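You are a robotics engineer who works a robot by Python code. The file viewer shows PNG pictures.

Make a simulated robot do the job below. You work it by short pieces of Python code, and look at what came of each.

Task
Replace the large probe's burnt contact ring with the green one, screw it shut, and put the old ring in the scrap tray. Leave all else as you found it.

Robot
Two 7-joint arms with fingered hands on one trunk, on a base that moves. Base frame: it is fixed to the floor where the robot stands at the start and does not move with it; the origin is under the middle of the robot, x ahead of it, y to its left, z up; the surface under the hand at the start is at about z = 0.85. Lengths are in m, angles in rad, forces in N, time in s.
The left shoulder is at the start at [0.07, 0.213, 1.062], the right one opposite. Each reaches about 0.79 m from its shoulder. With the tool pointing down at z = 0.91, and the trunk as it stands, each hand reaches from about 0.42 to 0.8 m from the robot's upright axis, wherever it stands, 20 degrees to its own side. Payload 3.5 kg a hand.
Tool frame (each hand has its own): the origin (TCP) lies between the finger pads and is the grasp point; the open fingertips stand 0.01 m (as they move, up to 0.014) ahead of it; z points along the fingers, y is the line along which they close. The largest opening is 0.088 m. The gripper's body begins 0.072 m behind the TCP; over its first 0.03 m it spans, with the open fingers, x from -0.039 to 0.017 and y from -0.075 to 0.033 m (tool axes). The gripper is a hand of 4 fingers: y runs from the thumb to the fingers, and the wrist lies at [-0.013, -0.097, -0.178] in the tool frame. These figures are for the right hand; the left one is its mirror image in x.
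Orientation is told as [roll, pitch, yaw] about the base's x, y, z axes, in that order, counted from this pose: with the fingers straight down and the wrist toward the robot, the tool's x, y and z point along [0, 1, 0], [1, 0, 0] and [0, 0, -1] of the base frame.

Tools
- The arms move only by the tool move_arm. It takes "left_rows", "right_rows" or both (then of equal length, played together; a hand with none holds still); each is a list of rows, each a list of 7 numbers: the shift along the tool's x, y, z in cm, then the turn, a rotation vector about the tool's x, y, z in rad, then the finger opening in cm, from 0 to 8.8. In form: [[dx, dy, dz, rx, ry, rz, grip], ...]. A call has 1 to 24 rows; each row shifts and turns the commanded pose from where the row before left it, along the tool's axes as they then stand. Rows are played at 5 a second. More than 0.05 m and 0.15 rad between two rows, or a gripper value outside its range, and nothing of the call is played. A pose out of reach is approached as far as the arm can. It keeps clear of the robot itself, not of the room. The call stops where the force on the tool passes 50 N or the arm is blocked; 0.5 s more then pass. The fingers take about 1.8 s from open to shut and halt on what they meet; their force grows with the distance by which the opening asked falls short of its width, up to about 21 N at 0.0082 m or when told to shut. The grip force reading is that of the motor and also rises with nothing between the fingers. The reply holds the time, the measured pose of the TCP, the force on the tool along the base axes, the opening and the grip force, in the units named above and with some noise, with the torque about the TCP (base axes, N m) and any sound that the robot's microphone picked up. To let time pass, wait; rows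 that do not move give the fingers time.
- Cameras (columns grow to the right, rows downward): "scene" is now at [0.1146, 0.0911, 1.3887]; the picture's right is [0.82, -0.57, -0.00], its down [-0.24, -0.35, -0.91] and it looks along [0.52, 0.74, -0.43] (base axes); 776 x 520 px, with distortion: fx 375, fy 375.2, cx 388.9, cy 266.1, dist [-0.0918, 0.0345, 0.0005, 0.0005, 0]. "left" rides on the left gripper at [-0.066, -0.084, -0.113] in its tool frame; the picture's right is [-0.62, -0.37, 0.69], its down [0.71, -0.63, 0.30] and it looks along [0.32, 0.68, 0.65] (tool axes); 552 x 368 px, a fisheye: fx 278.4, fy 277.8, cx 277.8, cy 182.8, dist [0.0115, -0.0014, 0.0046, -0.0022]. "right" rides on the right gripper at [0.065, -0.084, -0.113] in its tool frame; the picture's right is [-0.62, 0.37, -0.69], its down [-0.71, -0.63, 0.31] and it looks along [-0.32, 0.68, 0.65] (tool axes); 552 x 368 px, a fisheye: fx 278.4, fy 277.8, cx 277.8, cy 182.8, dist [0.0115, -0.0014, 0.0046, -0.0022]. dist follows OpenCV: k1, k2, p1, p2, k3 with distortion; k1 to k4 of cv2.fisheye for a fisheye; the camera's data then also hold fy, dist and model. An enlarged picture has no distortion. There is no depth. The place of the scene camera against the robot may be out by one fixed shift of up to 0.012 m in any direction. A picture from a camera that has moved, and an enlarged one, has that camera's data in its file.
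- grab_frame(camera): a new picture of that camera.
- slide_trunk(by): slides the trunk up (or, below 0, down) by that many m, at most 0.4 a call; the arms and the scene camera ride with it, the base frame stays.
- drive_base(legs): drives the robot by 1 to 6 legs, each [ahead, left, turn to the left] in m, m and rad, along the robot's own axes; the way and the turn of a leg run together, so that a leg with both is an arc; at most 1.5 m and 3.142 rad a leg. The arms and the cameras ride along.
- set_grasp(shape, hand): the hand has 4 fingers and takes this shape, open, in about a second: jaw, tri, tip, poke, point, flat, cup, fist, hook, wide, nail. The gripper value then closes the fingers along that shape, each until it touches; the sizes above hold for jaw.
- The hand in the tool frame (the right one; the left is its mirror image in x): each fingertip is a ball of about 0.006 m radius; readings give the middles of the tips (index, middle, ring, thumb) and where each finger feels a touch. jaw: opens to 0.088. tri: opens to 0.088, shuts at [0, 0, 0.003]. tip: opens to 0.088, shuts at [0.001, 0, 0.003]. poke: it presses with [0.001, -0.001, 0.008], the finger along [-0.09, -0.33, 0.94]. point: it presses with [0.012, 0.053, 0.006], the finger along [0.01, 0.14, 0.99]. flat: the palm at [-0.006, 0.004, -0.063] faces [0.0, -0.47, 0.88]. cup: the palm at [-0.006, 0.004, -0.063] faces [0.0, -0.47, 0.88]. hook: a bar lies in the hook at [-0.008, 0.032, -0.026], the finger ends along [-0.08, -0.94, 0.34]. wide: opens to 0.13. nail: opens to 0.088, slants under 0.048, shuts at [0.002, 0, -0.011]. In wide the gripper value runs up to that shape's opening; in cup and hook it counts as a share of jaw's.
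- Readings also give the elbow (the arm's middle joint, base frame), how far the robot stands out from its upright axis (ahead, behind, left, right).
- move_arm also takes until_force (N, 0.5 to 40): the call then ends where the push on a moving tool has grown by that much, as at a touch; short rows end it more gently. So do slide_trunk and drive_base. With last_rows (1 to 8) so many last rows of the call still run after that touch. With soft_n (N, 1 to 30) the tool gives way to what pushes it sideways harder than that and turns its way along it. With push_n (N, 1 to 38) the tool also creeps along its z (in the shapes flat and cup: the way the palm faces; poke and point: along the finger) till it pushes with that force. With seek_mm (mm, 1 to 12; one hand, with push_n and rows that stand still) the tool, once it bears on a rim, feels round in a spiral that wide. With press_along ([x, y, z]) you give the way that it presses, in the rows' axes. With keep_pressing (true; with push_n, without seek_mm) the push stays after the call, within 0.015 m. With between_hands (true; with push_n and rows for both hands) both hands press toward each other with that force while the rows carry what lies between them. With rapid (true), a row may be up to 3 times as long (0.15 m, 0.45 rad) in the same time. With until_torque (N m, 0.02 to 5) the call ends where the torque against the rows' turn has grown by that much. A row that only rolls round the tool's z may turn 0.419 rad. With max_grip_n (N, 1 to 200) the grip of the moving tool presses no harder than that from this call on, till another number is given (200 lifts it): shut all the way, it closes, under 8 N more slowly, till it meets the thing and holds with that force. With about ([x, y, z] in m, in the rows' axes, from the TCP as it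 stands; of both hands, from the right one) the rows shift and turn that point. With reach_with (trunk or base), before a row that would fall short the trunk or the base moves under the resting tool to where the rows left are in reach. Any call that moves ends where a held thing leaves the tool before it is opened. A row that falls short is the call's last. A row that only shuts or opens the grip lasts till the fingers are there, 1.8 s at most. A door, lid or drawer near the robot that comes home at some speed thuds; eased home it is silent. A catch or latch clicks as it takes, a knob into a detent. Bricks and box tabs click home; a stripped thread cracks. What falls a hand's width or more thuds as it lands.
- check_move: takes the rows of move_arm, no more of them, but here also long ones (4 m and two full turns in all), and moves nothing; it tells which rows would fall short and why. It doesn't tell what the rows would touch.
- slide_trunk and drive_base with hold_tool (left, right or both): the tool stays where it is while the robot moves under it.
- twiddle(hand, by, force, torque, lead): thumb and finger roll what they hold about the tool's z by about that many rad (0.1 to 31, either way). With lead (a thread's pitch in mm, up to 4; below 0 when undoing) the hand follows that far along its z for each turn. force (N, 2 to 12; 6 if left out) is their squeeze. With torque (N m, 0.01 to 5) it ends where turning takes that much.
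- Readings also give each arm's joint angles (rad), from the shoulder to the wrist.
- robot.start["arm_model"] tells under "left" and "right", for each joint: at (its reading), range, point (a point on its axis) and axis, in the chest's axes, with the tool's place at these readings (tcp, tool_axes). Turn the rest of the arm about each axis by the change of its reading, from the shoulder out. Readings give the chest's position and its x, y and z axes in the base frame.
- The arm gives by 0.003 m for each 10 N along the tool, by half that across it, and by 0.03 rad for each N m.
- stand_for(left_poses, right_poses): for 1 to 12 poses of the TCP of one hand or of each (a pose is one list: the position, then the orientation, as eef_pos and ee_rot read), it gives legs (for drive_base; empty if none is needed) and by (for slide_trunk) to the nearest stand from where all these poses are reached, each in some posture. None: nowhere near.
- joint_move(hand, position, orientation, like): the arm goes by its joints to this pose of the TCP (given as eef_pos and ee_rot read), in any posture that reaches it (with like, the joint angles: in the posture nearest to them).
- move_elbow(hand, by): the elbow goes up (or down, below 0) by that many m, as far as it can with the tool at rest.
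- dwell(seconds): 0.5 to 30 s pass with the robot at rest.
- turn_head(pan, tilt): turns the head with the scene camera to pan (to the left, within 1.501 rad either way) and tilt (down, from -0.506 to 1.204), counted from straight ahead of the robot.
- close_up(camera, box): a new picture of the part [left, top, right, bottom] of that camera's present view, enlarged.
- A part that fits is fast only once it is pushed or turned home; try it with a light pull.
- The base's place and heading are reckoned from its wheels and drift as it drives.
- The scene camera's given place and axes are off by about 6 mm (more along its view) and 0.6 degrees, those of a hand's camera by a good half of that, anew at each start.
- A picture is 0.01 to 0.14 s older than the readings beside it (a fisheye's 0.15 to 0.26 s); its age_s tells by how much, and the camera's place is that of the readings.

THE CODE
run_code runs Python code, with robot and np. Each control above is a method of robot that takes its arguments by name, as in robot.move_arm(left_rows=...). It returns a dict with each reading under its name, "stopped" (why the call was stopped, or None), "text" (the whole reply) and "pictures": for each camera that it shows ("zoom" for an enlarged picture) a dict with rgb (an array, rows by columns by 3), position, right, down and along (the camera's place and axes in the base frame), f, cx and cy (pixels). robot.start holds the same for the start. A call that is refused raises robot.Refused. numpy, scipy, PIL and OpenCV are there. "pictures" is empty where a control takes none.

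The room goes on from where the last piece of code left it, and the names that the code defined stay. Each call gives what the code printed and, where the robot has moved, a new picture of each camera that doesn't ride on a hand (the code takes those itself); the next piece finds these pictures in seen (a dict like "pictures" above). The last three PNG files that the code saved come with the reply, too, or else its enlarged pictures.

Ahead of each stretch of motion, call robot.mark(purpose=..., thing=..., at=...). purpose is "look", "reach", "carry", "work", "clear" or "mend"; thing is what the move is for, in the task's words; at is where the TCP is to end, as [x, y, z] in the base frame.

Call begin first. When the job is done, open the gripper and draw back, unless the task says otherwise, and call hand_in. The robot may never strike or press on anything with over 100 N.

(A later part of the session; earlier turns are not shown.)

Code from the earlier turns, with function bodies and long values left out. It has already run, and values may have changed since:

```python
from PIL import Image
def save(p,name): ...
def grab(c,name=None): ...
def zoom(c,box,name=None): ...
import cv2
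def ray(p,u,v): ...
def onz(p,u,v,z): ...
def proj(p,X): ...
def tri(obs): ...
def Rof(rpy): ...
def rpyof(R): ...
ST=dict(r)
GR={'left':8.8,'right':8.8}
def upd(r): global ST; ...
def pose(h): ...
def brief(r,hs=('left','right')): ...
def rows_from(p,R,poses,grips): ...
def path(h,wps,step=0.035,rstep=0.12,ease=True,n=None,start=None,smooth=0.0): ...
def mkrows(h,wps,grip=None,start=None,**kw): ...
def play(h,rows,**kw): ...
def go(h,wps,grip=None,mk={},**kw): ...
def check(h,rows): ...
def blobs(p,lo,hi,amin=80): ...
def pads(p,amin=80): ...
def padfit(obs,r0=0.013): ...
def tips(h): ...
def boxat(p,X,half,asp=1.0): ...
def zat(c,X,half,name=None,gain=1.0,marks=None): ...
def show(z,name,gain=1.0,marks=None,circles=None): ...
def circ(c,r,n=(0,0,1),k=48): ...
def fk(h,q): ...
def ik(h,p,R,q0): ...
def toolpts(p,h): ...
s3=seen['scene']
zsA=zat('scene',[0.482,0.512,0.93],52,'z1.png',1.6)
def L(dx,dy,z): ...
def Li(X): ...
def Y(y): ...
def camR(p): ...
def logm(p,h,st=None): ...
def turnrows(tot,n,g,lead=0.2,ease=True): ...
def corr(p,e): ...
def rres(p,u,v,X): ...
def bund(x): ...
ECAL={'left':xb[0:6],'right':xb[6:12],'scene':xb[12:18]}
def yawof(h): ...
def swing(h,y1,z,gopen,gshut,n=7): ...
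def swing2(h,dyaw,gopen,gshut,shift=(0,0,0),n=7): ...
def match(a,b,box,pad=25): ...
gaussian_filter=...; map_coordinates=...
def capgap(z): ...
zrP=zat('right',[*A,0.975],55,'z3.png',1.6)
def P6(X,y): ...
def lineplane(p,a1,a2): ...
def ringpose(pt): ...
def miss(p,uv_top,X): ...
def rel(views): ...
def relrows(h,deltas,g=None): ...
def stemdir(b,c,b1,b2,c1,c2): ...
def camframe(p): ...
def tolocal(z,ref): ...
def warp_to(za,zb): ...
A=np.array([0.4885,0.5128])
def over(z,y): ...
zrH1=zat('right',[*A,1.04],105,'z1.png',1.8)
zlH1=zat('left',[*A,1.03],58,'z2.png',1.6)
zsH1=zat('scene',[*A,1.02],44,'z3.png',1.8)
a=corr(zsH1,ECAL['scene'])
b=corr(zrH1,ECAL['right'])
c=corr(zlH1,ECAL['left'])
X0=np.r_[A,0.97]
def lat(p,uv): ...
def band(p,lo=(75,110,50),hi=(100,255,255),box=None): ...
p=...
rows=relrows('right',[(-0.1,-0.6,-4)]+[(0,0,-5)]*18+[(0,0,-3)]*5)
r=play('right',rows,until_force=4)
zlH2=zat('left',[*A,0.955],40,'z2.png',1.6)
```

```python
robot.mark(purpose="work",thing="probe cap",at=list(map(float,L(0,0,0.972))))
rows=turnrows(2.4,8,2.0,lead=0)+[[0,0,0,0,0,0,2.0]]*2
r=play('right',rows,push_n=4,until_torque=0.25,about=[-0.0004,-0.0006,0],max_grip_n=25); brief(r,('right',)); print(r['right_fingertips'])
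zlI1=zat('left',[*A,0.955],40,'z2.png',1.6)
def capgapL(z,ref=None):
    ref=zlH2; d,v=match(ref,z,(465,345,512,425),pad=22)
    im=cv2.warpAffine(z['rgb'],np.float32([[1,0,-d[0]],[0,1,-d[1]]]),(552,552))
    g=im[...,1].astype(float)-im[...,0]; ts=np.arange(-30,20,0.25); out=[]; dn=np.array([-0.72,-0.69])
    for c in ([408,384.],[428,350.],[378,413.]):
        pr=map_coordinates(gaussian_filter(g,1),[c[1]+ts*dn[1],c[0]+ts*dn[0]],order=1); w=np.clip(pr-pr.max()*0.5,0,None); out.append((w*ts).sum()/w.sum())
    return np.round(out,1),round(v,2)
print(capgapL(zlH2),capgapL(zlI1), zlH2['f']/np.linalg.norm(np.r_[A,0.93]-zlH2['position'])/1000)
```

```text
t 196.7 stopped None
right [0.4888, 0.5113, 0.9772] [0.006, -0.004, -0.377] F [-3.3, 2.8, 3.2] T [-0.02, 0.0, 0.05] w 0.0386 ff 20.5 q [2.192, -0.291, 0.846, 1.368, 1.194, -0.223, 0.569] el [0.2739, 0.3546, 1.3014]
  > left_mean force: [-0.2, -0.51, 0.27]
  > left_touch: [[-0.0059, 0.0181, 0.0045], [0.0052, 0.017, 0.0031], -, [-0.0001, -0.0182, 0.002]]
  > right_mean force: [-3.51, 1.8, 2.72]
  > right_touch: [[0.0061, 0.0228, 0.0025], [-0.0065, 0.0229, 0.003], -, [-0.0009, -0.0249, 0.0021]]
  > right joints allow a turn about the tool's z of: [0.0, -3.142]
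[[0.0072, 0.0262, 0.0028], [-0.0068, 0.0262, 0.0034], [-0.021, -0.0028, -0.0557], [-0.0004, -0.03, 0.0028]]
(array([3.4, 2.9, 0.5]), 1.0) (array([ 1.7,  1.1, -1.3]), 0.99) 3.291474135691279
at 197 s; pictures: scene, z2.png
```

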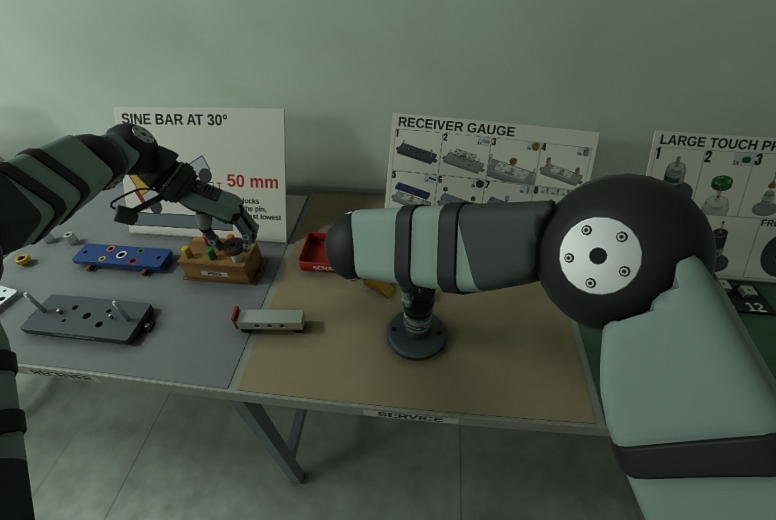

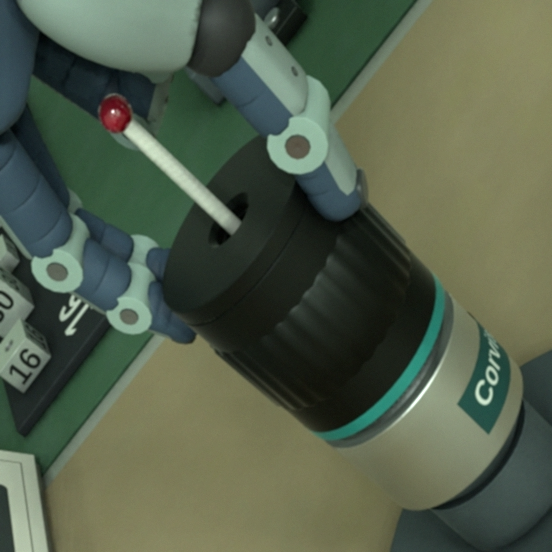

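```python
tot=2.4; prev=capgapL(zlI1)[0].mean()
srows=turnrows(2.4,7,2.0,lead=0)+[[0,0,0,0,0,0,2.0]]
sh=np.array([-0.0005,0.0003,0.0008])
for k in range(3):
    r=play('right',swing2('right',2.4,6.0,2.0,sh)); print('grip',r['right_eef_pos'],r['right_ee_rot'],r['right_force'],r['stopped'])
    if r['stopped']: break
    r=play('right',srows,push_n=2.5,until_torque=0.25); tot+=2.4
    print('end',r['right_eef_pos'],r['right_ee_rot'],r['right_force'],r['right_ft_torque'],r['stopped'],r.get('left_touch'))
    z=zat('left',[*A,0.955],40,'z2.png',1.6); g=capgapL(z); print(tot,g)
    sh=np.array([0,0,0.0006])
    if r['stopped'] or not (1.2<prev-g[0].mean()<3.2): break
    prev=g[0].mean()
brief(r)
```

```text
grip [0.4872, 0.5126, 0.9752] [-0.004, -0.002, 2.023] [-0.8, 0.5, 0.3] None
end [0.4875, 0.5124, 0.9745] [0.005, -0.003, -0.376] [-2.4, 2.7, 1.6] [0.01, 0.03, 0.06] None [[-0.0057, 0.0181, 0.0032], [0.0049, 0.017, 0.0026], None, [-0.0001, -0.019, 0.0015]]
4.8 (array([-0.2, -0.5, -3.2]), 0.99)
grip [0.489, 0.5124, 0.9728] [-0.004, 0.001, 2.02] [-1.0, 1.4, 0.2] None
end [0.4884, 0.5114, 0.9729] [0.009, -0.003, -0.376] [-4.0, 0.3, 1.9] [0.03, 0.11, 0.05] None [[-0.0065, 0.0188, 0.0029], [0.0043, 0.0172, 0.0043], None, [-0.0004, -0.019, 0.0015]]
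7.199999999999999 (array([-2.4, -2.7, -5.3]), 0.97)
grip [0.4893, 0.5118, 0.972] [-0.004, -0.001, 2.024] [0.9, 1.6, 0.3] None
end [0.4862, 0.5116, 0.9689] [0.003, -0.007, -0.381] [-3.7, 1.0, 2.4] [0.04, 0.05, 0.06] None [[-0.0049, 0.0179, 0.0038], [0.0059, 0.0168, 0.0025], None, [0.0, -0.019, 0.0024]]
9.6 (array([-4.1, -4.5, -7.1]), 0.99)
t 215.8 stopped None
left [0.4501, 0.8289, 1.0293] [-0.006, -0.008, -1.203] F [-0.3, -0.4, -1.2] T [-0.01, 0.03, 0.01] w 0.0314 ff 6.8 q [2.161, 0.618, 0.356, 0.979, -0.044, -1.297, -1.667] el [0.1561, 0.8201, 1.2747]
right [0.4862, 0.5116, 0.9689] [0.003, -0.007, -0.381] F [-3.7, 1.0, 2.4] T [0.04, 0.05, 0.06] w 0.0385 ff 20.8 q [2.232, -0.346, 0.75, 1.396, 1.091, -0.284, 0.639] el [0.2657, 0.3616, 1.3079]
  > left_touch: [[-0.0049, 0.0179, 0.0038], [0.0059, 0.0168, 0.0025], -, [0.0, -0.019, 0.0024]]
  > right_touch: [[0.0075, 0.0245, 0.0035], [-0.0075, 0.0227, 0.0037], -, [-0.0001, -0.0255, 0.0019]]
  > right joints allow a turn about the tool's z of: [0.0, -3.142]
at 216 s; pictures: scene, z2.png
```

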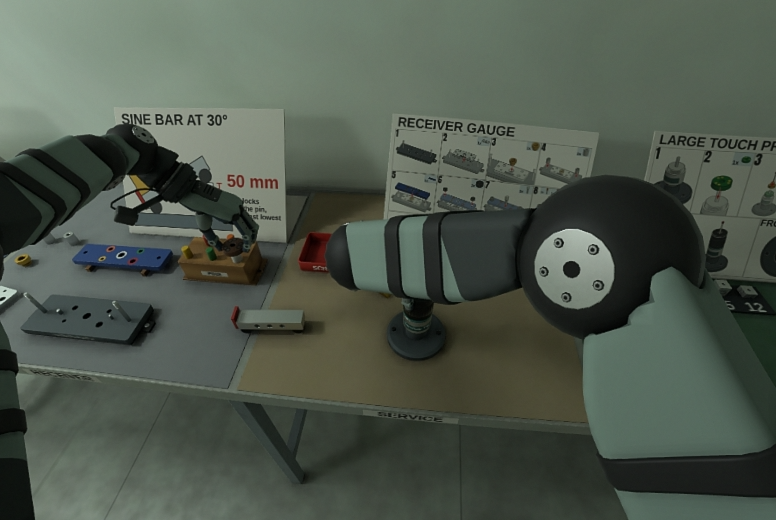

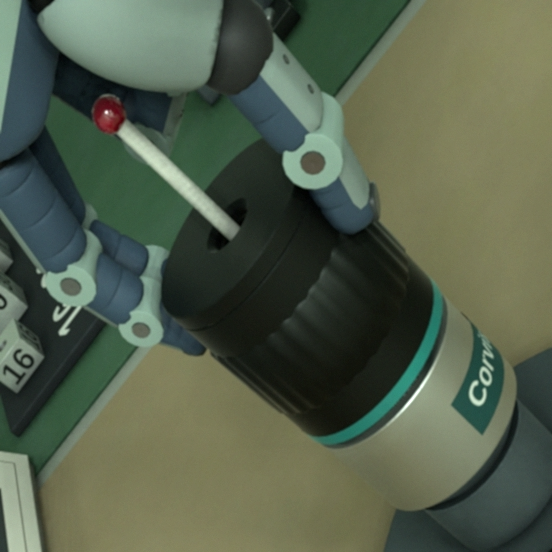

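```python
prev=g[0].mean(); sh=np.array([-0.0003,0.0004,0.0025])
for k in range(3):
    r=play('right',swing2('right',2.4,6.0,2.0,sh)); print('grip',r['right_eef_pos'],r['right_ee_rot'],r['right_force'],r['stopped'])
    if r['stopped']: break
    r=play('right',srows,push_n=2.5,until_torque=0.25); tot+=2.4
    print('end',r['right_eef_pos'],r['right_ee_rot'],r['right_force'],r['right_ft_torque'],r['stopped'],r.get('left_touch'))
    z=zat('left',[*A,0.955],40,'z2.png',1.6); g=capgapL(z); print(tot,g)
    sh=np.array([0,0,0.002])
    if r['stopped'] or not (1.2<prev-g[0].mean()<3.2): break
    prev=g[0].mean()
brief(r)
```

```text
grip [0.488, 0.5126, 0.9713] [-0.007, 0.002, 2.026] [0.3, 1.6, 0.7] None
end [0.4883, 0.5111, 0.9702] [0.002, -0.004, -0.379] [-3.5, 0.5, 2.4] [0.03, 0.04, 0.06] None [[-0.0047, 0.0176, 0.0037], [0.004, 0.017, 0.0027], None, [0.0002, -0.0191, 0.0013]]
12.0 (array([-6.1, -6.6, -9. ]), 1.0)
grip [0.488, 0.5129, 0.9711] [-0.005, 0.002, 2.024] [-0.3, 1.3, 0.9] None
end [0.4876, 0.5112, 0.9695] [0.003, -0.002, -0.38] [-2.4, 1.7, 1.8] [0.02, 0.02, 0.01] None [[-0.0056, 0.0184, 0.0028], [0.0049, 0.0171, 0.0029], None, [-0.0019, -0.0181, 0.0021]]
14.4 (array([ -8.2,  -8.6, -11. ]), 0.98)
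grip [0.489, 0.5133, 0.9701] [-0.005, 0.004, 2.024] [0.5, 1.7, 0.6] None
end [0.4874, 0.5116, 0.9674] [0.007, -0.003, -0.378] [-2.3, 2.1, 2.5] [0.01, 0.09, 0.03] None [[-0.0066, 0.0184, 0.0032], [0.0048, 0.0173, 0.0034], None, [0.0003, -0.019, 0.0024]]
16.8 (array([-10.2, -10.5, -13. ]), 0.98)
t 234.6 stopped None
left [0.4491, 0.8303, 1.0287] [-0.006, -0.008, -1.203] F [0.9, 0.2, -0.1] T [0.0, 0.02, 0.02] w 0.0307 ff 6.9 q [2.162, 0.618, 0.356, 0.981, -0.044, -1.297, -1.667] el [0.153, 0.8236, 1.2722]
right [0.4874, 0.5116, 0.9674] [0.007, -0.003, -0.378] F [-2.3, 2.1, 2.5] T [0.01, 0.09, 0.03] w 0.0391 ff 20.8 q [2.232, -0.337, 0.754, 1.407, 1.084, -0.278, 0.642] el [0.2663, 0.3601, 1.3086]
  > left_touch: [[-0.0066, 0.0184, 0.0032], [0.0048, 0.0173, 0.0034], -, [0.0003, -0.019, 0.0024]]
  > right_touch: [[0.0069, 0.0243, 0.0035], [-0.0058, 0.024, 0.0028], -, [-0.0003, -0.0254, 0.0031]]
  > right joints allow a turn about the tool's z of: [0.0, -3.142]
at 235 s; pictures: scene, z2.png
```

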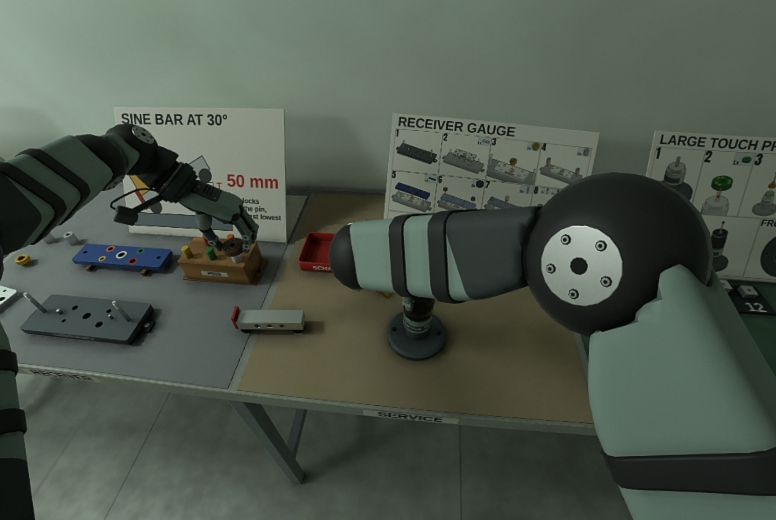

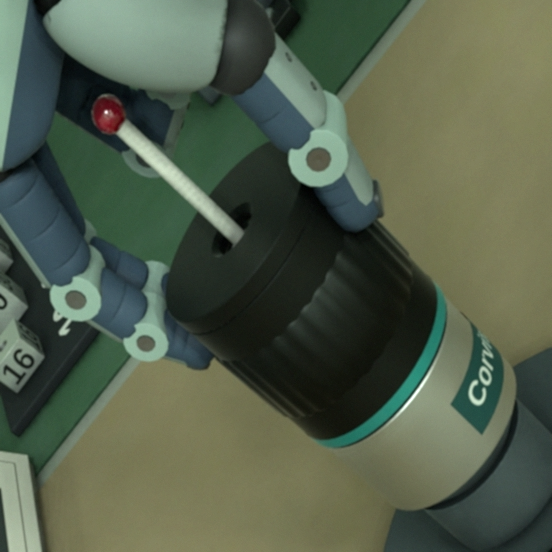

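```python
r=play('right',swing2('right',2.4,6.0,2.0,np.array([-0.0002,0.0003,0.002]))); print('grip',r['right_eef_pos'],r['right_ee_rot'],r['right_force'],r['stopped'])
y0=yawof('right')
angs=[0.2,0.33,0.33,0.3,0.22,0.15]+[0.1]*3+[0.07]*8
rows=[[0,0,a*0.2/(2*np.pi)+0.002,0,0,a,2.0] for a in angs]; print(sum(angs))
r=play('right',rows,until_torque=0.4); brief(r,('right',)); print(r['right_fingertips'],'turned',y0-yawof('right'))
zlJ=zat('left',[*A,0.955],40,'z2.png',1.6); print(capgapL(zlJ))
```

```text
grip [0.488, 0.5124, 0.9697] [-0.003, 0.002, 2.026] [-1.4, 1.7, -0.3] None
2.39
t 243.7 stopped stopped in row 16 (right hand): the torque grew by the amount asked; the commanded pose is now the measured one
right [0.4884, 0.5113, 0.9697] [-0.004, -0.002, -0.138] F [-1.8, -1.2, 0.1] T [0.01, 0.04, 0.37] w 0.0382 ff 21.1 q [2.271, -0.248, 0.764, 1.538, 0.955, -0.148, 0.487] el [0.2725, 0.337, 1.3249]
  > left_touch: [[-0.0047, 0.0186, 0.0033], [0.0047, 0.0166, 0.0032], -, [0.0001, -0.0188, 0.0022]]
  > right_touch: [[0.0083, 0.0239, 0.0036], [-0.0067, 0.0234, 0.0027], -, [-0.0005, -0.0252, 0.0024]]
  > right joints allow a turn about the tool's z of: [0.175, -2.793]
  > stopped in row 16 (right hand): the torque grew by the amount asked; the commanded pose is now the measured one
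[[0.0083, 0.0272, 0.0025], [-0.0081, 0.027, 0.0029], [-0.0227, -0.0032, -0.0544], [-0.0009, -0.0286, 0.0033]] turned 2.1639999999999997
(array([-11.8, -12.2, -14.5]), 0.97)
at 244 s; pictures: scene, z2.png
```

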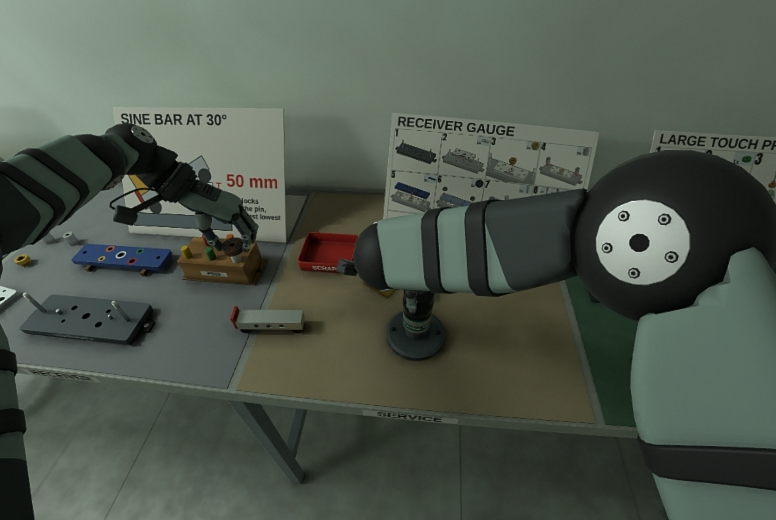

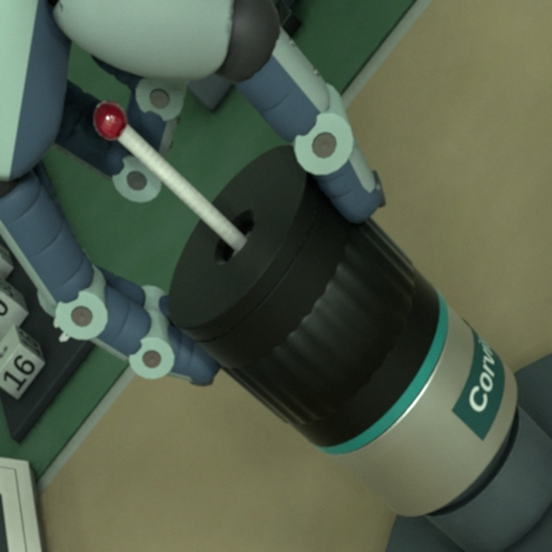

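```python
y0=yawof('right')
r=play('right',[[0,0,0,0,0,0.025,2.0]]*6,until_torque=0.15); brief(r,('right',)); print(r['right_fingertips'],'turned',y0-yawof('right'))
zlJ2=zat('left',[*A,0.955],40,'z2.png',1.6); print(capgapL(zlJ2))
d0,_=match(zlJ,zlJ2,(465,345,512,425),pad=22); d1,v=match(zlJ,zlJ2,(290,290,380,400),pad=14); print(d0,d1,v)
```

```text
t 245.0 stopped stopped in row 4 (right hand): the torque grew by the amount asked; the commanded pose is now the measured one
right [0.4884, 0.5115, 0.9698] [-0.003, -0.002, -0.178] F [-1.6, -1.8, -0.3] T [-0.01, 0.01, 0.49] w 0.0375 ff 21.3 q [2.265, -0.267, 0.764, 1.515, 0.983, -0.169, 0.517] el [0.2689, 0.3414, 1.3206]
  > left_touch: [[-0.0061, 0.0179, 0.004], [0.0051, 0.0172, 0.0029], -, [0.0001, -0.0187, 0.0022]]
  > right_touch: [[0.0078, 0.0241, 0.0036], [-0.006, 0.0243, 0.0031], -, [-0.0015, -0.0252, 0.0028]]
  > right joints allow a turn about the tool's z of: [0.0, -2.967]
  > stopped in row 4 (right hand): the torque grew by the amount asked; the commanded pose is now the measured one
[[0.0083, 0.0272, 0.0025], [-0.0081, 0.027, 0.0029], [-0.0227, -0.0032, -0.0544], [-0.0019, -0.0286, 0.0034]] turned 0.040000000000000036
(array([-11.6, -12. , -14.4]), 0.98)
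[0.3176 0.8833] [0.444  1.2883] 0.983780562877655
at 245 s; pictures: scene, z2.png
```

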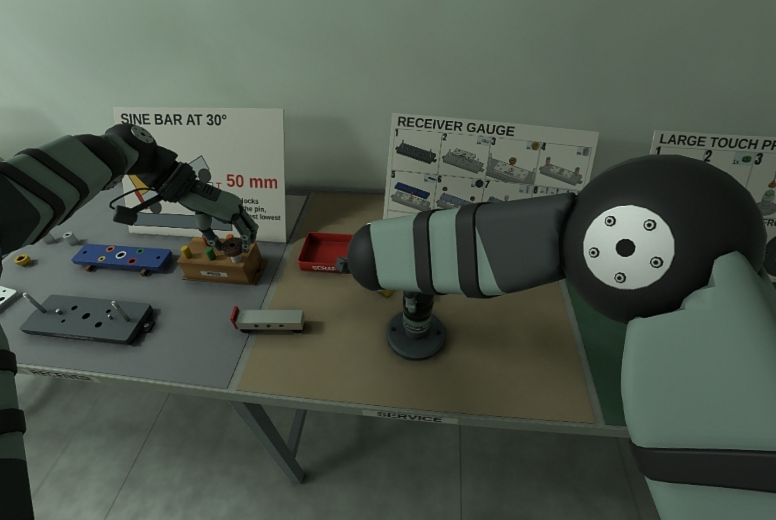

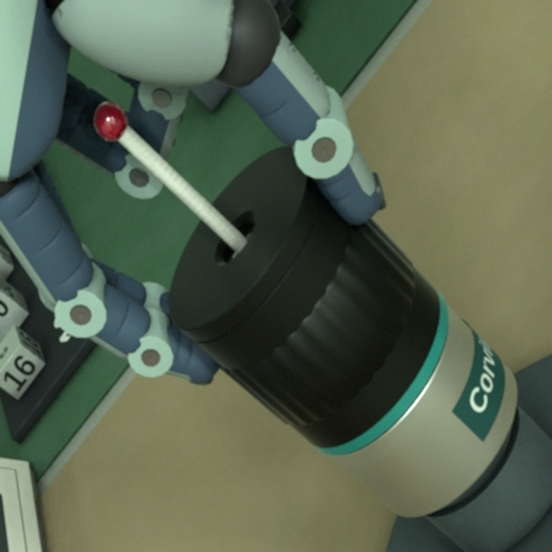

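```python
a=corr(s3,ECAL['scene']); b=corr(zrP,ECAL['right']); a1=corr(zsH1,ECAL['scene'])
crop=s3['rgb'][222:286,290:370]; Image.fromarray(cv2.resize(np.clip(crop*1.6,0,255).astype(np.uint8),None,fx=8,fy=8,interpolation=cv2.INTER_CUBIC)).save('z1.png')
# rim corners: right-camera picture (near-left, near-right, far-right, far-left)
for n,uvb,uva in (('NL',(304,75),(299,261.5)),('NR',(343,252),(351,265)),('FR',(476,331),(358,235.5)),('FL',(437,169),(308.5,233))):
    X,res=tri([(b,*uvb),(a,*uva)]); print(n,Li(X),X[2],res)
zt=zat('left',L(0.19,0.2,0.87),70,'z2.png',1.5)
```

```text
NL [0.1467 0.2611] 0.8771114606022932 [0.0004 0.0004]
NR [0.1396 0.1448] 0.8828792835830864 [0.0011 0.0011]
FR [0.2361 0.1445] 0.8818100900563071 [0.0006 0.0006]
FL [0.2459 0.2643] 0.8751066541056247 [0.0015 0.0015]
at 245 s; pictures: z1.png, z2.png
```

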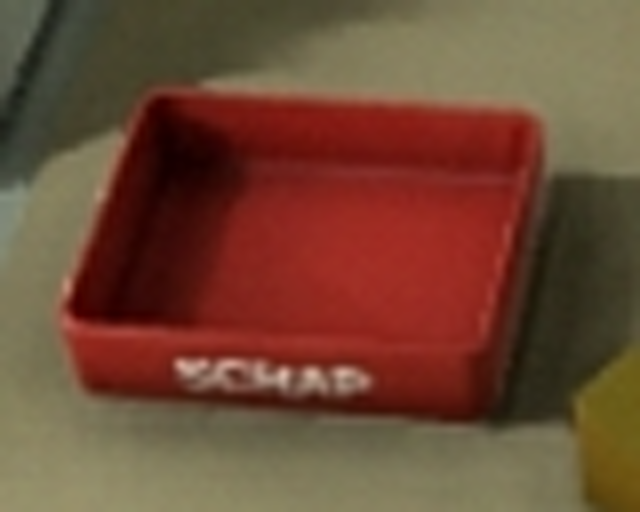

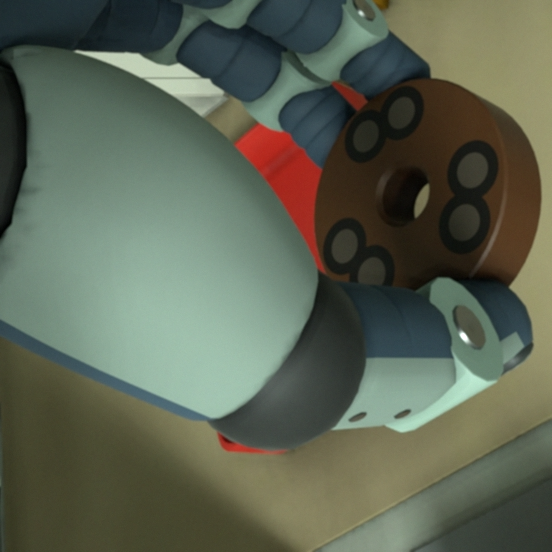

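```python
TR=L(0.188,0.204,0.866)
for y in (-0.8,-0.65,-0.5,-0.3,0):
    lr=mkrows('left',[(np.r_[TR[:2],0.95],Y(y)),(TR-[0,0,0.004],None)],n=6,ease=False)
    print(y,robot.check_move(left_rows=lr)['text'].split('\n')[0])
print(ST['chest position'])
```

```text
-0.8 left hand would fall short: row 4, 5, 6 (row 4: the arm is stretched; short by 0.036 m and 0.105 rad; no clear posture reaches the last pose from here; it does with the base 0.1 m ahead and 0.0 to the left; with reach_with the robot looks for a place from which the rows are in reach)
-0.65 left hand would fall short: row 5, 6 (row 5: the arm is stretched; short by 0.045 m and 0.052 rad; no clear posture reaches the last pose from here; it does with the base 0.1 m ahead and 0.0 to the left; it does with the tool turned by [0.175, -0.489, 0.0] rad about the base axes; with reach_with the robot looks for a place from which the rows are in reach)
-0.5 left hand would fall short: row 6 (row 6: the arm is stretched; short by 0.04 m and 0.0 rad; the last pose is in reach with the trunk moved by -0.05 m; with reach_with the robot looks for a place from which the rows are in reach)
-0.3 every row is in reach
0 every row is in reach
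[-0.0425, 0.3936, 1.1584]
at 245 s; pictures: scene
```

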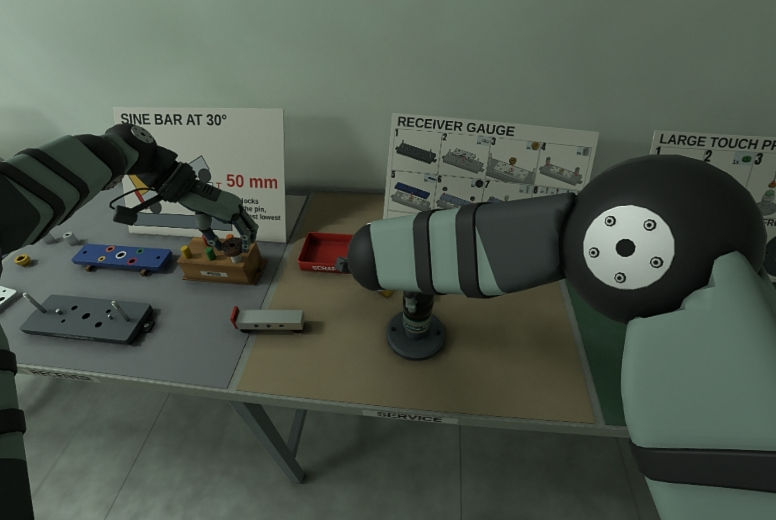

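```python
robot.mark(purpose="clear",thing="probe cap",at=list(map(float,L(0,0,1.045))))
r=play('right',[[0,0,0,0,0,0,6.4],[0,0,-0.8,0,0,0,6.8],[0,0,-1.8,0,0,0,7.2],[0,0,-2.4,0,0,0,7.6],[0,0,-2.4,0,0,0,8.0]]); brief(r,('right',))
TR=L(0.189,0.204,0.866)
n=14
rr=mkrows('right',[(L(-0.01,-0.03,1.075),Y(-0.25)),(L(-0.09,-0.21,1.09),Y(0.3))],grip=8.8,n=n,smooth=0.5)
lr=mkrows('left',[(L(0.16,0.225,0.99),Y(-0.45)),(np.r_[TR[:2],0.94],Y(-0.25)),(np.r_[TR[:2],0.905],Y(-0.25))],n=n,smooth=0.7)
c=robot.check_move(left_rows=lr,right_rows=rr)['text']; print(c); assert c.startswith('every')
robot.mark(purpose="carry",thing="burnt contact ring",at=list(map(float,TR)))
r=upd(robot.move_arm(left_rows=lr,right_rows=rr)); GR['right']=8.8; brief(r)
zlK=zat('left',np.r_[TR[:2],0.88],120,'z1.png',1.5)
zsK2=zat('scene',np.r_[TR[:2],0.88],36,'z2.png',1.8)
zrK2=zat('right',np.r_[TR[:2],0.89],36,'z3.png',1.6)
```

```text
t 247.6 stopped None
right [0.4887, 0.513, 1.043] [-0.003, -0.004, -0.192] F [0.0, 0.1, -0.4] T [-0.01, -0.01, 0.01] w 0.0812 ff 0.1 q [2.414, -0.243, 0.808, 1.47, 1.028, -0.332, 0.431] el [0.2454, 0.33, 1.3583]
  > left_touch: [[-0.0063, 0.0189, 0.0041], [0.0045, 0.0168, 0.0024], -, [0.0, -0.0194, 0.0018]]
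  > right joints allow a turn about the tool's z of: [0.0, -2.793]
every row is in reach
left fingertips at the last pose, as now bent (base frame): [[0.649, 0.743, 0.901], [0.648, 0.758, 0.902], [0.625, 0.772, 0.96], [0.605, 0.752, 0.903]]
right fingertips at the last pose, as now bent (base frame): [[0.482, 0.317, 1.087], [0.489, 0.304, 1.086], [0.451, 0.266, 1.137], [0.405, 0.264, 1.088]]
t 251.5 stopped None
left [0.6277, 0.7504, 0.9055] [-0.001, 0.001, -0.027] F [0.7, -0.2, -1.0] T [0.03, 0.02, -0.02] w 0.0305 ff 6.9 q [1.714, 0.18, 0.583, 0.592, 0.335, -0.489, -0.78] el [0.2549, 0.7147, 1.1721]
right [0.4454, 0.2874, 1.0911] [0.004, -0.002, 0.523] F [-0.3, 0.0, 0.0] T [-0.03, 0.0, 0.01] w 0.083 ff 0.2 q [2.829, 0.81, 0.641, 2.185, 0.805, -0.169, -0.583] el [0.2004, 0.0207, 1.3549]
  > left_touch: [[-0.0058, 0.0182, 0.003], [0.0045, 0.0176, 0.0029], -, [0.0, -0.0188, 0.0015]]
  > left joints allow a turn about the tool's z of: [0.175, -0.698]
  > right joints allow a turn about the tool's z of: [2.269, -3.491]
at 252 s; pictures: scene, z1.png, z2.png, z3.png
```

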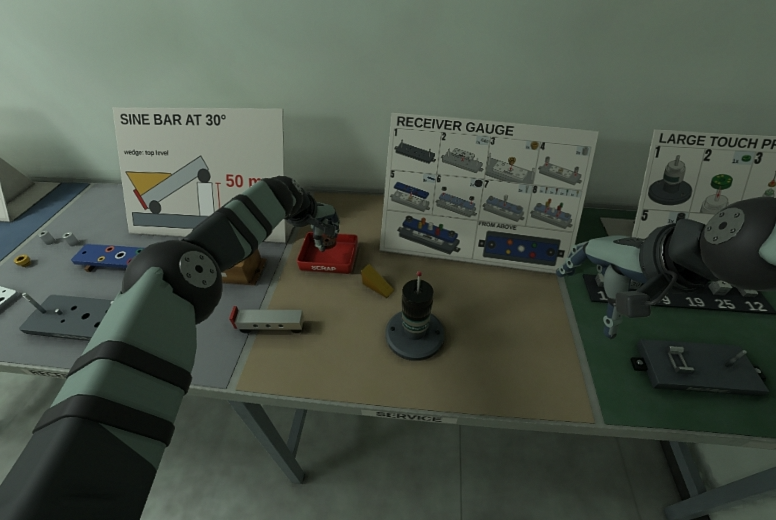

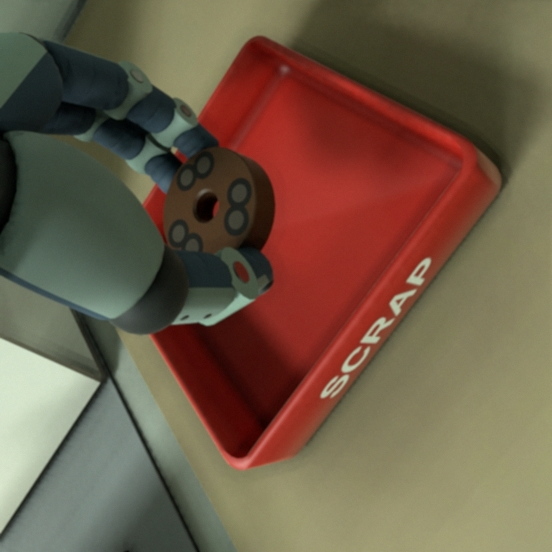

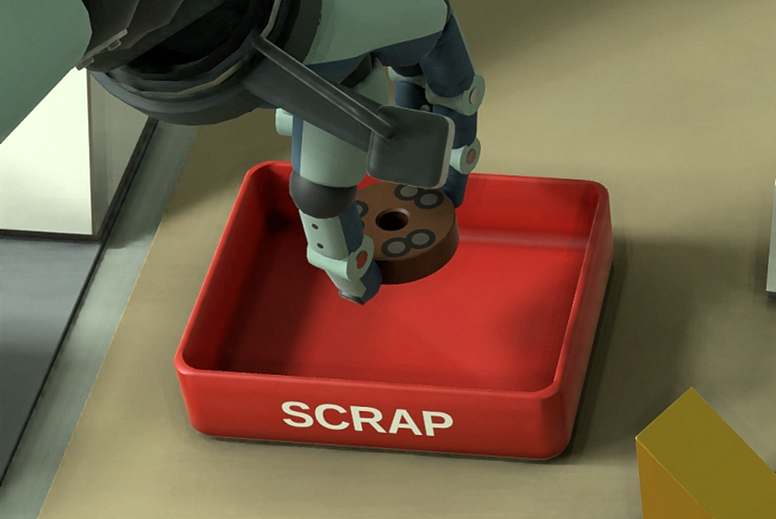

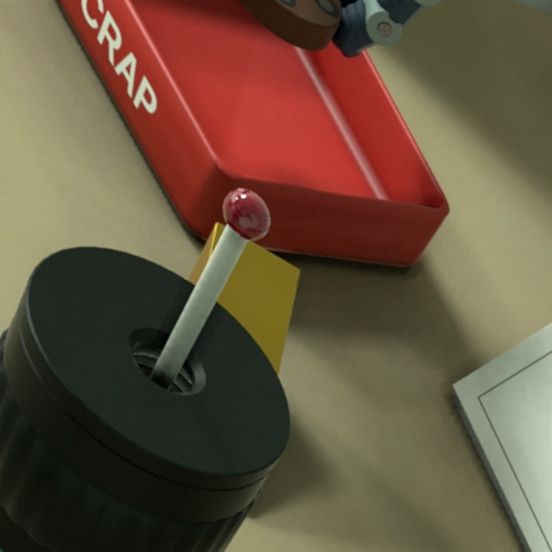

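```python
c=corr(zlK,ECAL['left']); a=corr(zsK2,ECAL['scene'])
ring=tri([(c,207,207),(a,393,220)])[0]; zr_=ring[2]-(ST['left_eef_pos'][2]-0.879)
cs=[Li(onz(c,u,v,zr_)) for u,v in((240,466),(473,150),(259,39))]; print(Li(ring),ring[2],zr_,cs)
ctr=(cs[0]+cs[2])/2; off=ctr-Li(ring); print('centre',ctr,'off',off*1000)
print([Li(tri([(c,*u),(a,*v)])[0]) for u,v in(((240,466),(180,366)),((473,150),(560,393)),((259,39),(606,186)))],Li(ring))
```

```text
[0.1936 0.2043] 0.899258034135816 0.872758034135816 [array([0.1491, 0.2657]), array([0.1474, 0.148 ]), array([0.2404, 0.1462])]
centre [0.1948 0.206 ] off [1.221  1.6206]
[array([0.1477, 0.2632]), array([0.1474, 0.1473]), array([0.2379, 0.1464])] [0.1936 0.2043]
at 252 s; pictures: none, as the robot has not moved
```

```python
rows=relrows('left',[(0,0,-5)]*7+[(0,0,-2.5)]*5); check('left',rows)
r=play('left',rows,until_force=2); brief(r,('left',))
zlL=zat('left',np.r_[TR[:2],0.865],110,'z1.png',1.5)
zsL=zat('scene',np.r_[TR[:2],0.87],36,'z2.png',1.8)
```

```text
every row is in reach
left fingertips at the last pose, as now bent (base frame): [[0.649, 0.743, 0.855], [0.648, 0.758, 0.855], [0.625, 0.773, 0.913], [0.605, 0.752, 0.856]]
t 254.3 stopped stopped in row 12 (left hand): the force on the tool changed by as much as was asked; the commanded pose now lies on the row's line, as far along as the tool got
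left [0.6293, 0.753, 0.865] [-0.001, 0.001, -0.027] F [0.2, -0.5, 0.3] T [-0.04, -0.02, -0.03] w 0.0306 ff 7.3 q [1.571, 0.133, 0.553, 0.419, 0.267, -0.525, -0.759] el [0.2568, 0.7025, 1.1326]
  > left_touch: [[-0.0066, 0.0174, 0.0023], [0.0057, 0.0166, 0.0051], -, [-0.0002, -0.0188, 0.0027]]
  > left joints allow a turn about the tool's z of: [0.0, -0.524]
  > stopped in row 12 (left hand): the force on the tool changed by as much as was asked; the commanded pose now lies on the row's line, as far along as the tool got
at 254 s; pictures: scene, z1.png, z2.png
```

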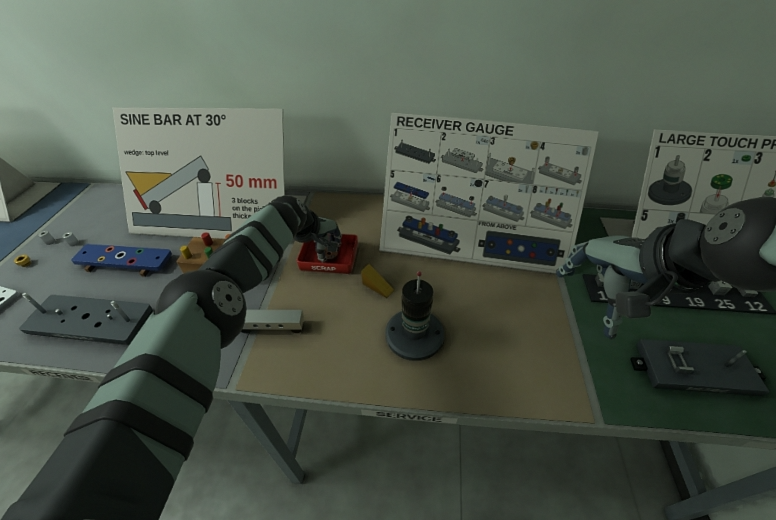

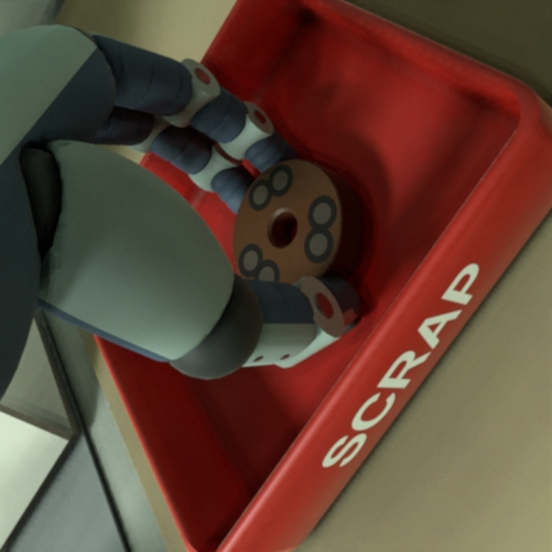

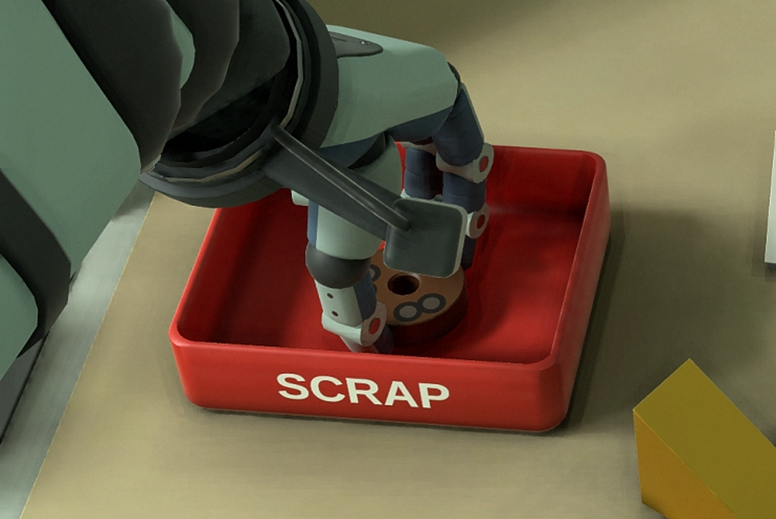

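```python
END=L(-0.08,0.26,1.08)
robot.mark(purpose="clear",thing="burnt contact ring",at=list(map(float,END)))
p,R=pose('left')
wps=[(p+[0,0,0.06],None),(L(0.13,0.215,0.99),Y(-0.25)),(END,Y(-0.25))]
rows=mkrows('left',wps,step=0.03,smooth=0.5,grip=4.2)
ps=path('left',wps,step=0.03,smooth=0.5)
for rw,(q,_) in zip(rows,ps):
    if q[2]>0.93: rw[6]=8.8
r=play('left',[[0,0,0,0,0,0,4.2]]+rows); brief(r)
sE=grab('scene')
zE1=zat('scene',L(0.1,0.1,0.89),75,'z1.png',1.6)
zE2=zat('scene',[0.4885,0.513,0.965],30,'z2.png',2.0)
zE3=zat('right',[0.4885,0.513,0.95],45,'z3.png',1.8)
```

```text
t 259.6 stopped None
left [0.3519, 0.7477, 1.08] [-0.002, 0.005, -0.026] F [0.5, 0.2, 0.6] T [0.02, -0.01, -0.02] w 0.0829 ff 0.1 q [2.855, 0.918, 0.539, 2.126, 0.841, -0.162, -0.719] el [0.0032, 0.8529, 1.3327]
right [0.445, 0.2879, 1.0913] [0.004, -0.002, 0.523] F [-0.4, -0.1, 0.2] T [-0.04, -0.02, 0.0] w 0.083 ff 0.1 q [2.824, 0.808, 0.641, 2.182, 0.803, -0.169, -0.583] el [0.1988, 0.0197, 1.3559]
  > left joints allow a turn about the tool's z of: [3.491, -2.618]
at 260 s; pictures: scene, z1.png, z2.png, z3.png
```

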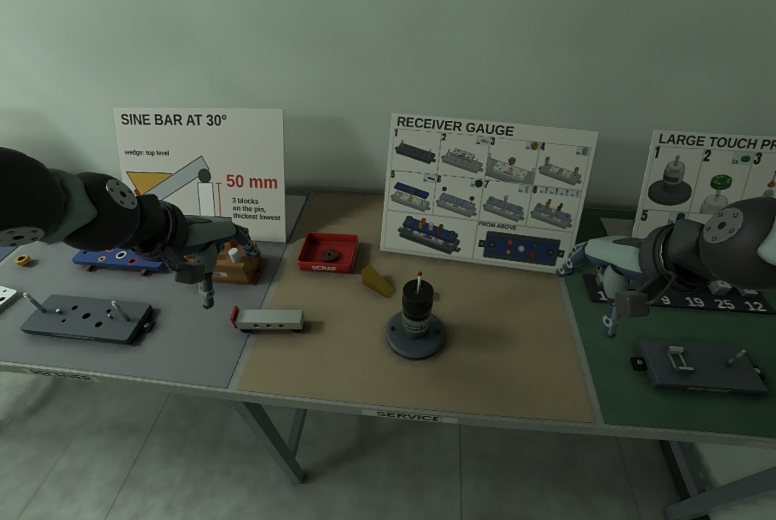

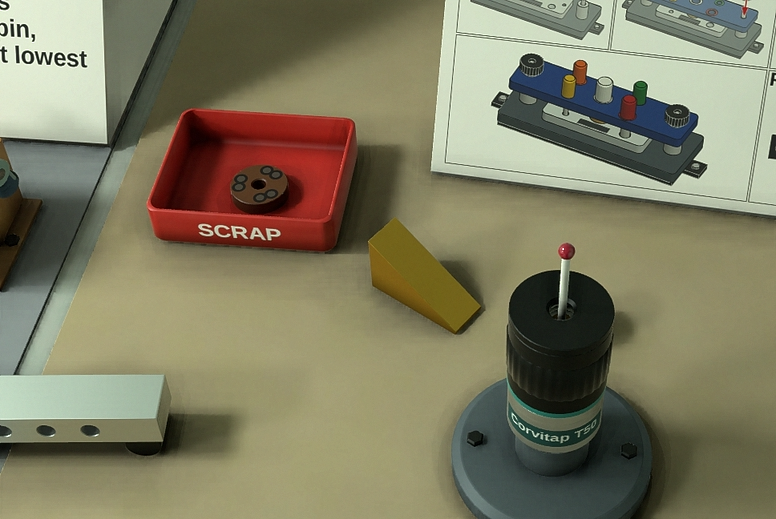

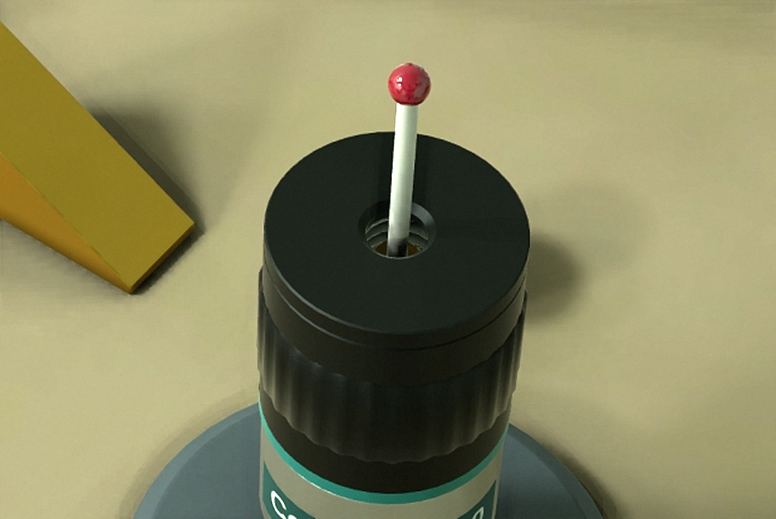

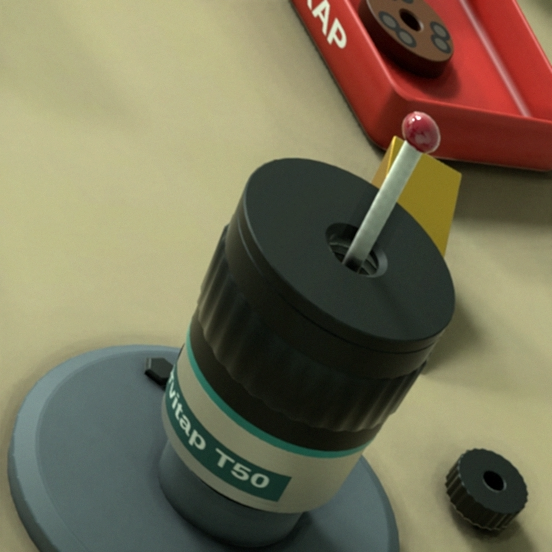

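```python
zN=zat('scene',[0.482,0.512,0.93],52)
for nm,bx in (('label',(325,310,455,365)),('cap top rim',(315,100,480,235)),('ball',(385,62,422,98)),('bolt',(480,350,512,380)),('wedge',(200,140,295,205))):
    print(nm,match(zsA,zN,bx,pad=20))
Image.fromarray(np.clip(np.hstack([zsA['rgb'][40:420,280:520],zN['rgb'][40:420,280:520]])*1.7,0,255).astype(np.uint8)).resize((960,760),Image.BICUBIC).save('z1.png')
```

```text
label (array([0.913, 0.191], dtype=float32), 0.9676433801651001)
cap top rim (array([ 1.8853, -0.7688], dtype=float32), 0.9675508141517639)
ball (array([ 2.6893, -1.9982], dtype=float32), 0.9464701414108276)
bolt (array([1.5075, 0.4812], dtype=float32), 0.8390334844589233)
wedge (array([0.3923, 0.2624], dtype=float32), 0.989941418170929)
at 260 s; pictures: z1.png
```

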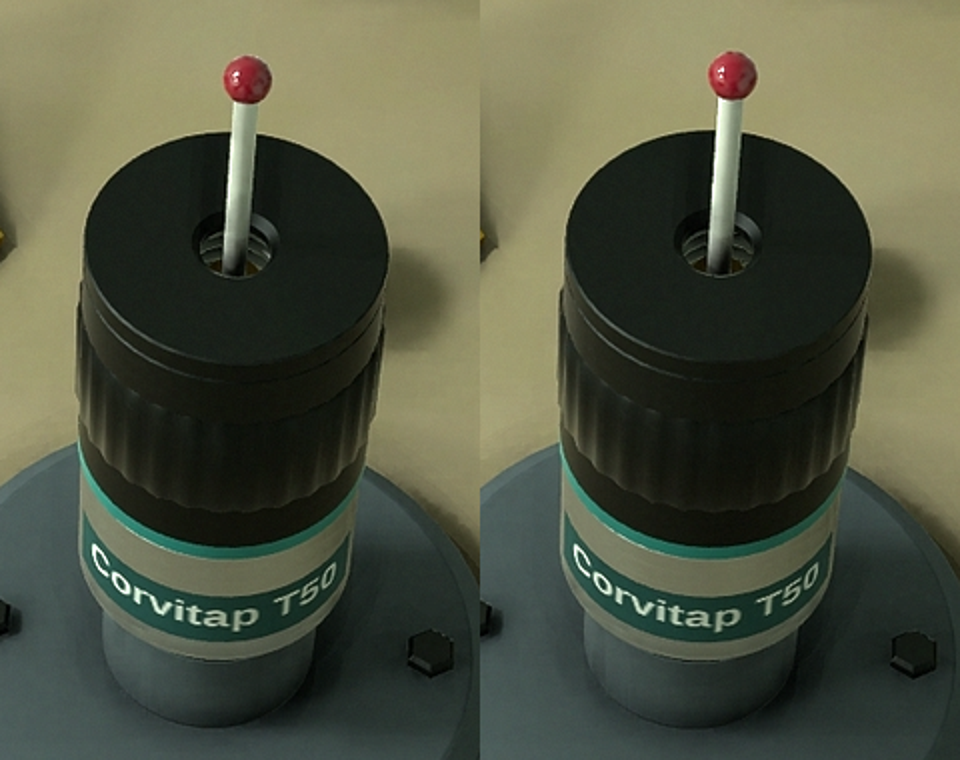

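Request:
hand_in()

```text
Handed in.
```

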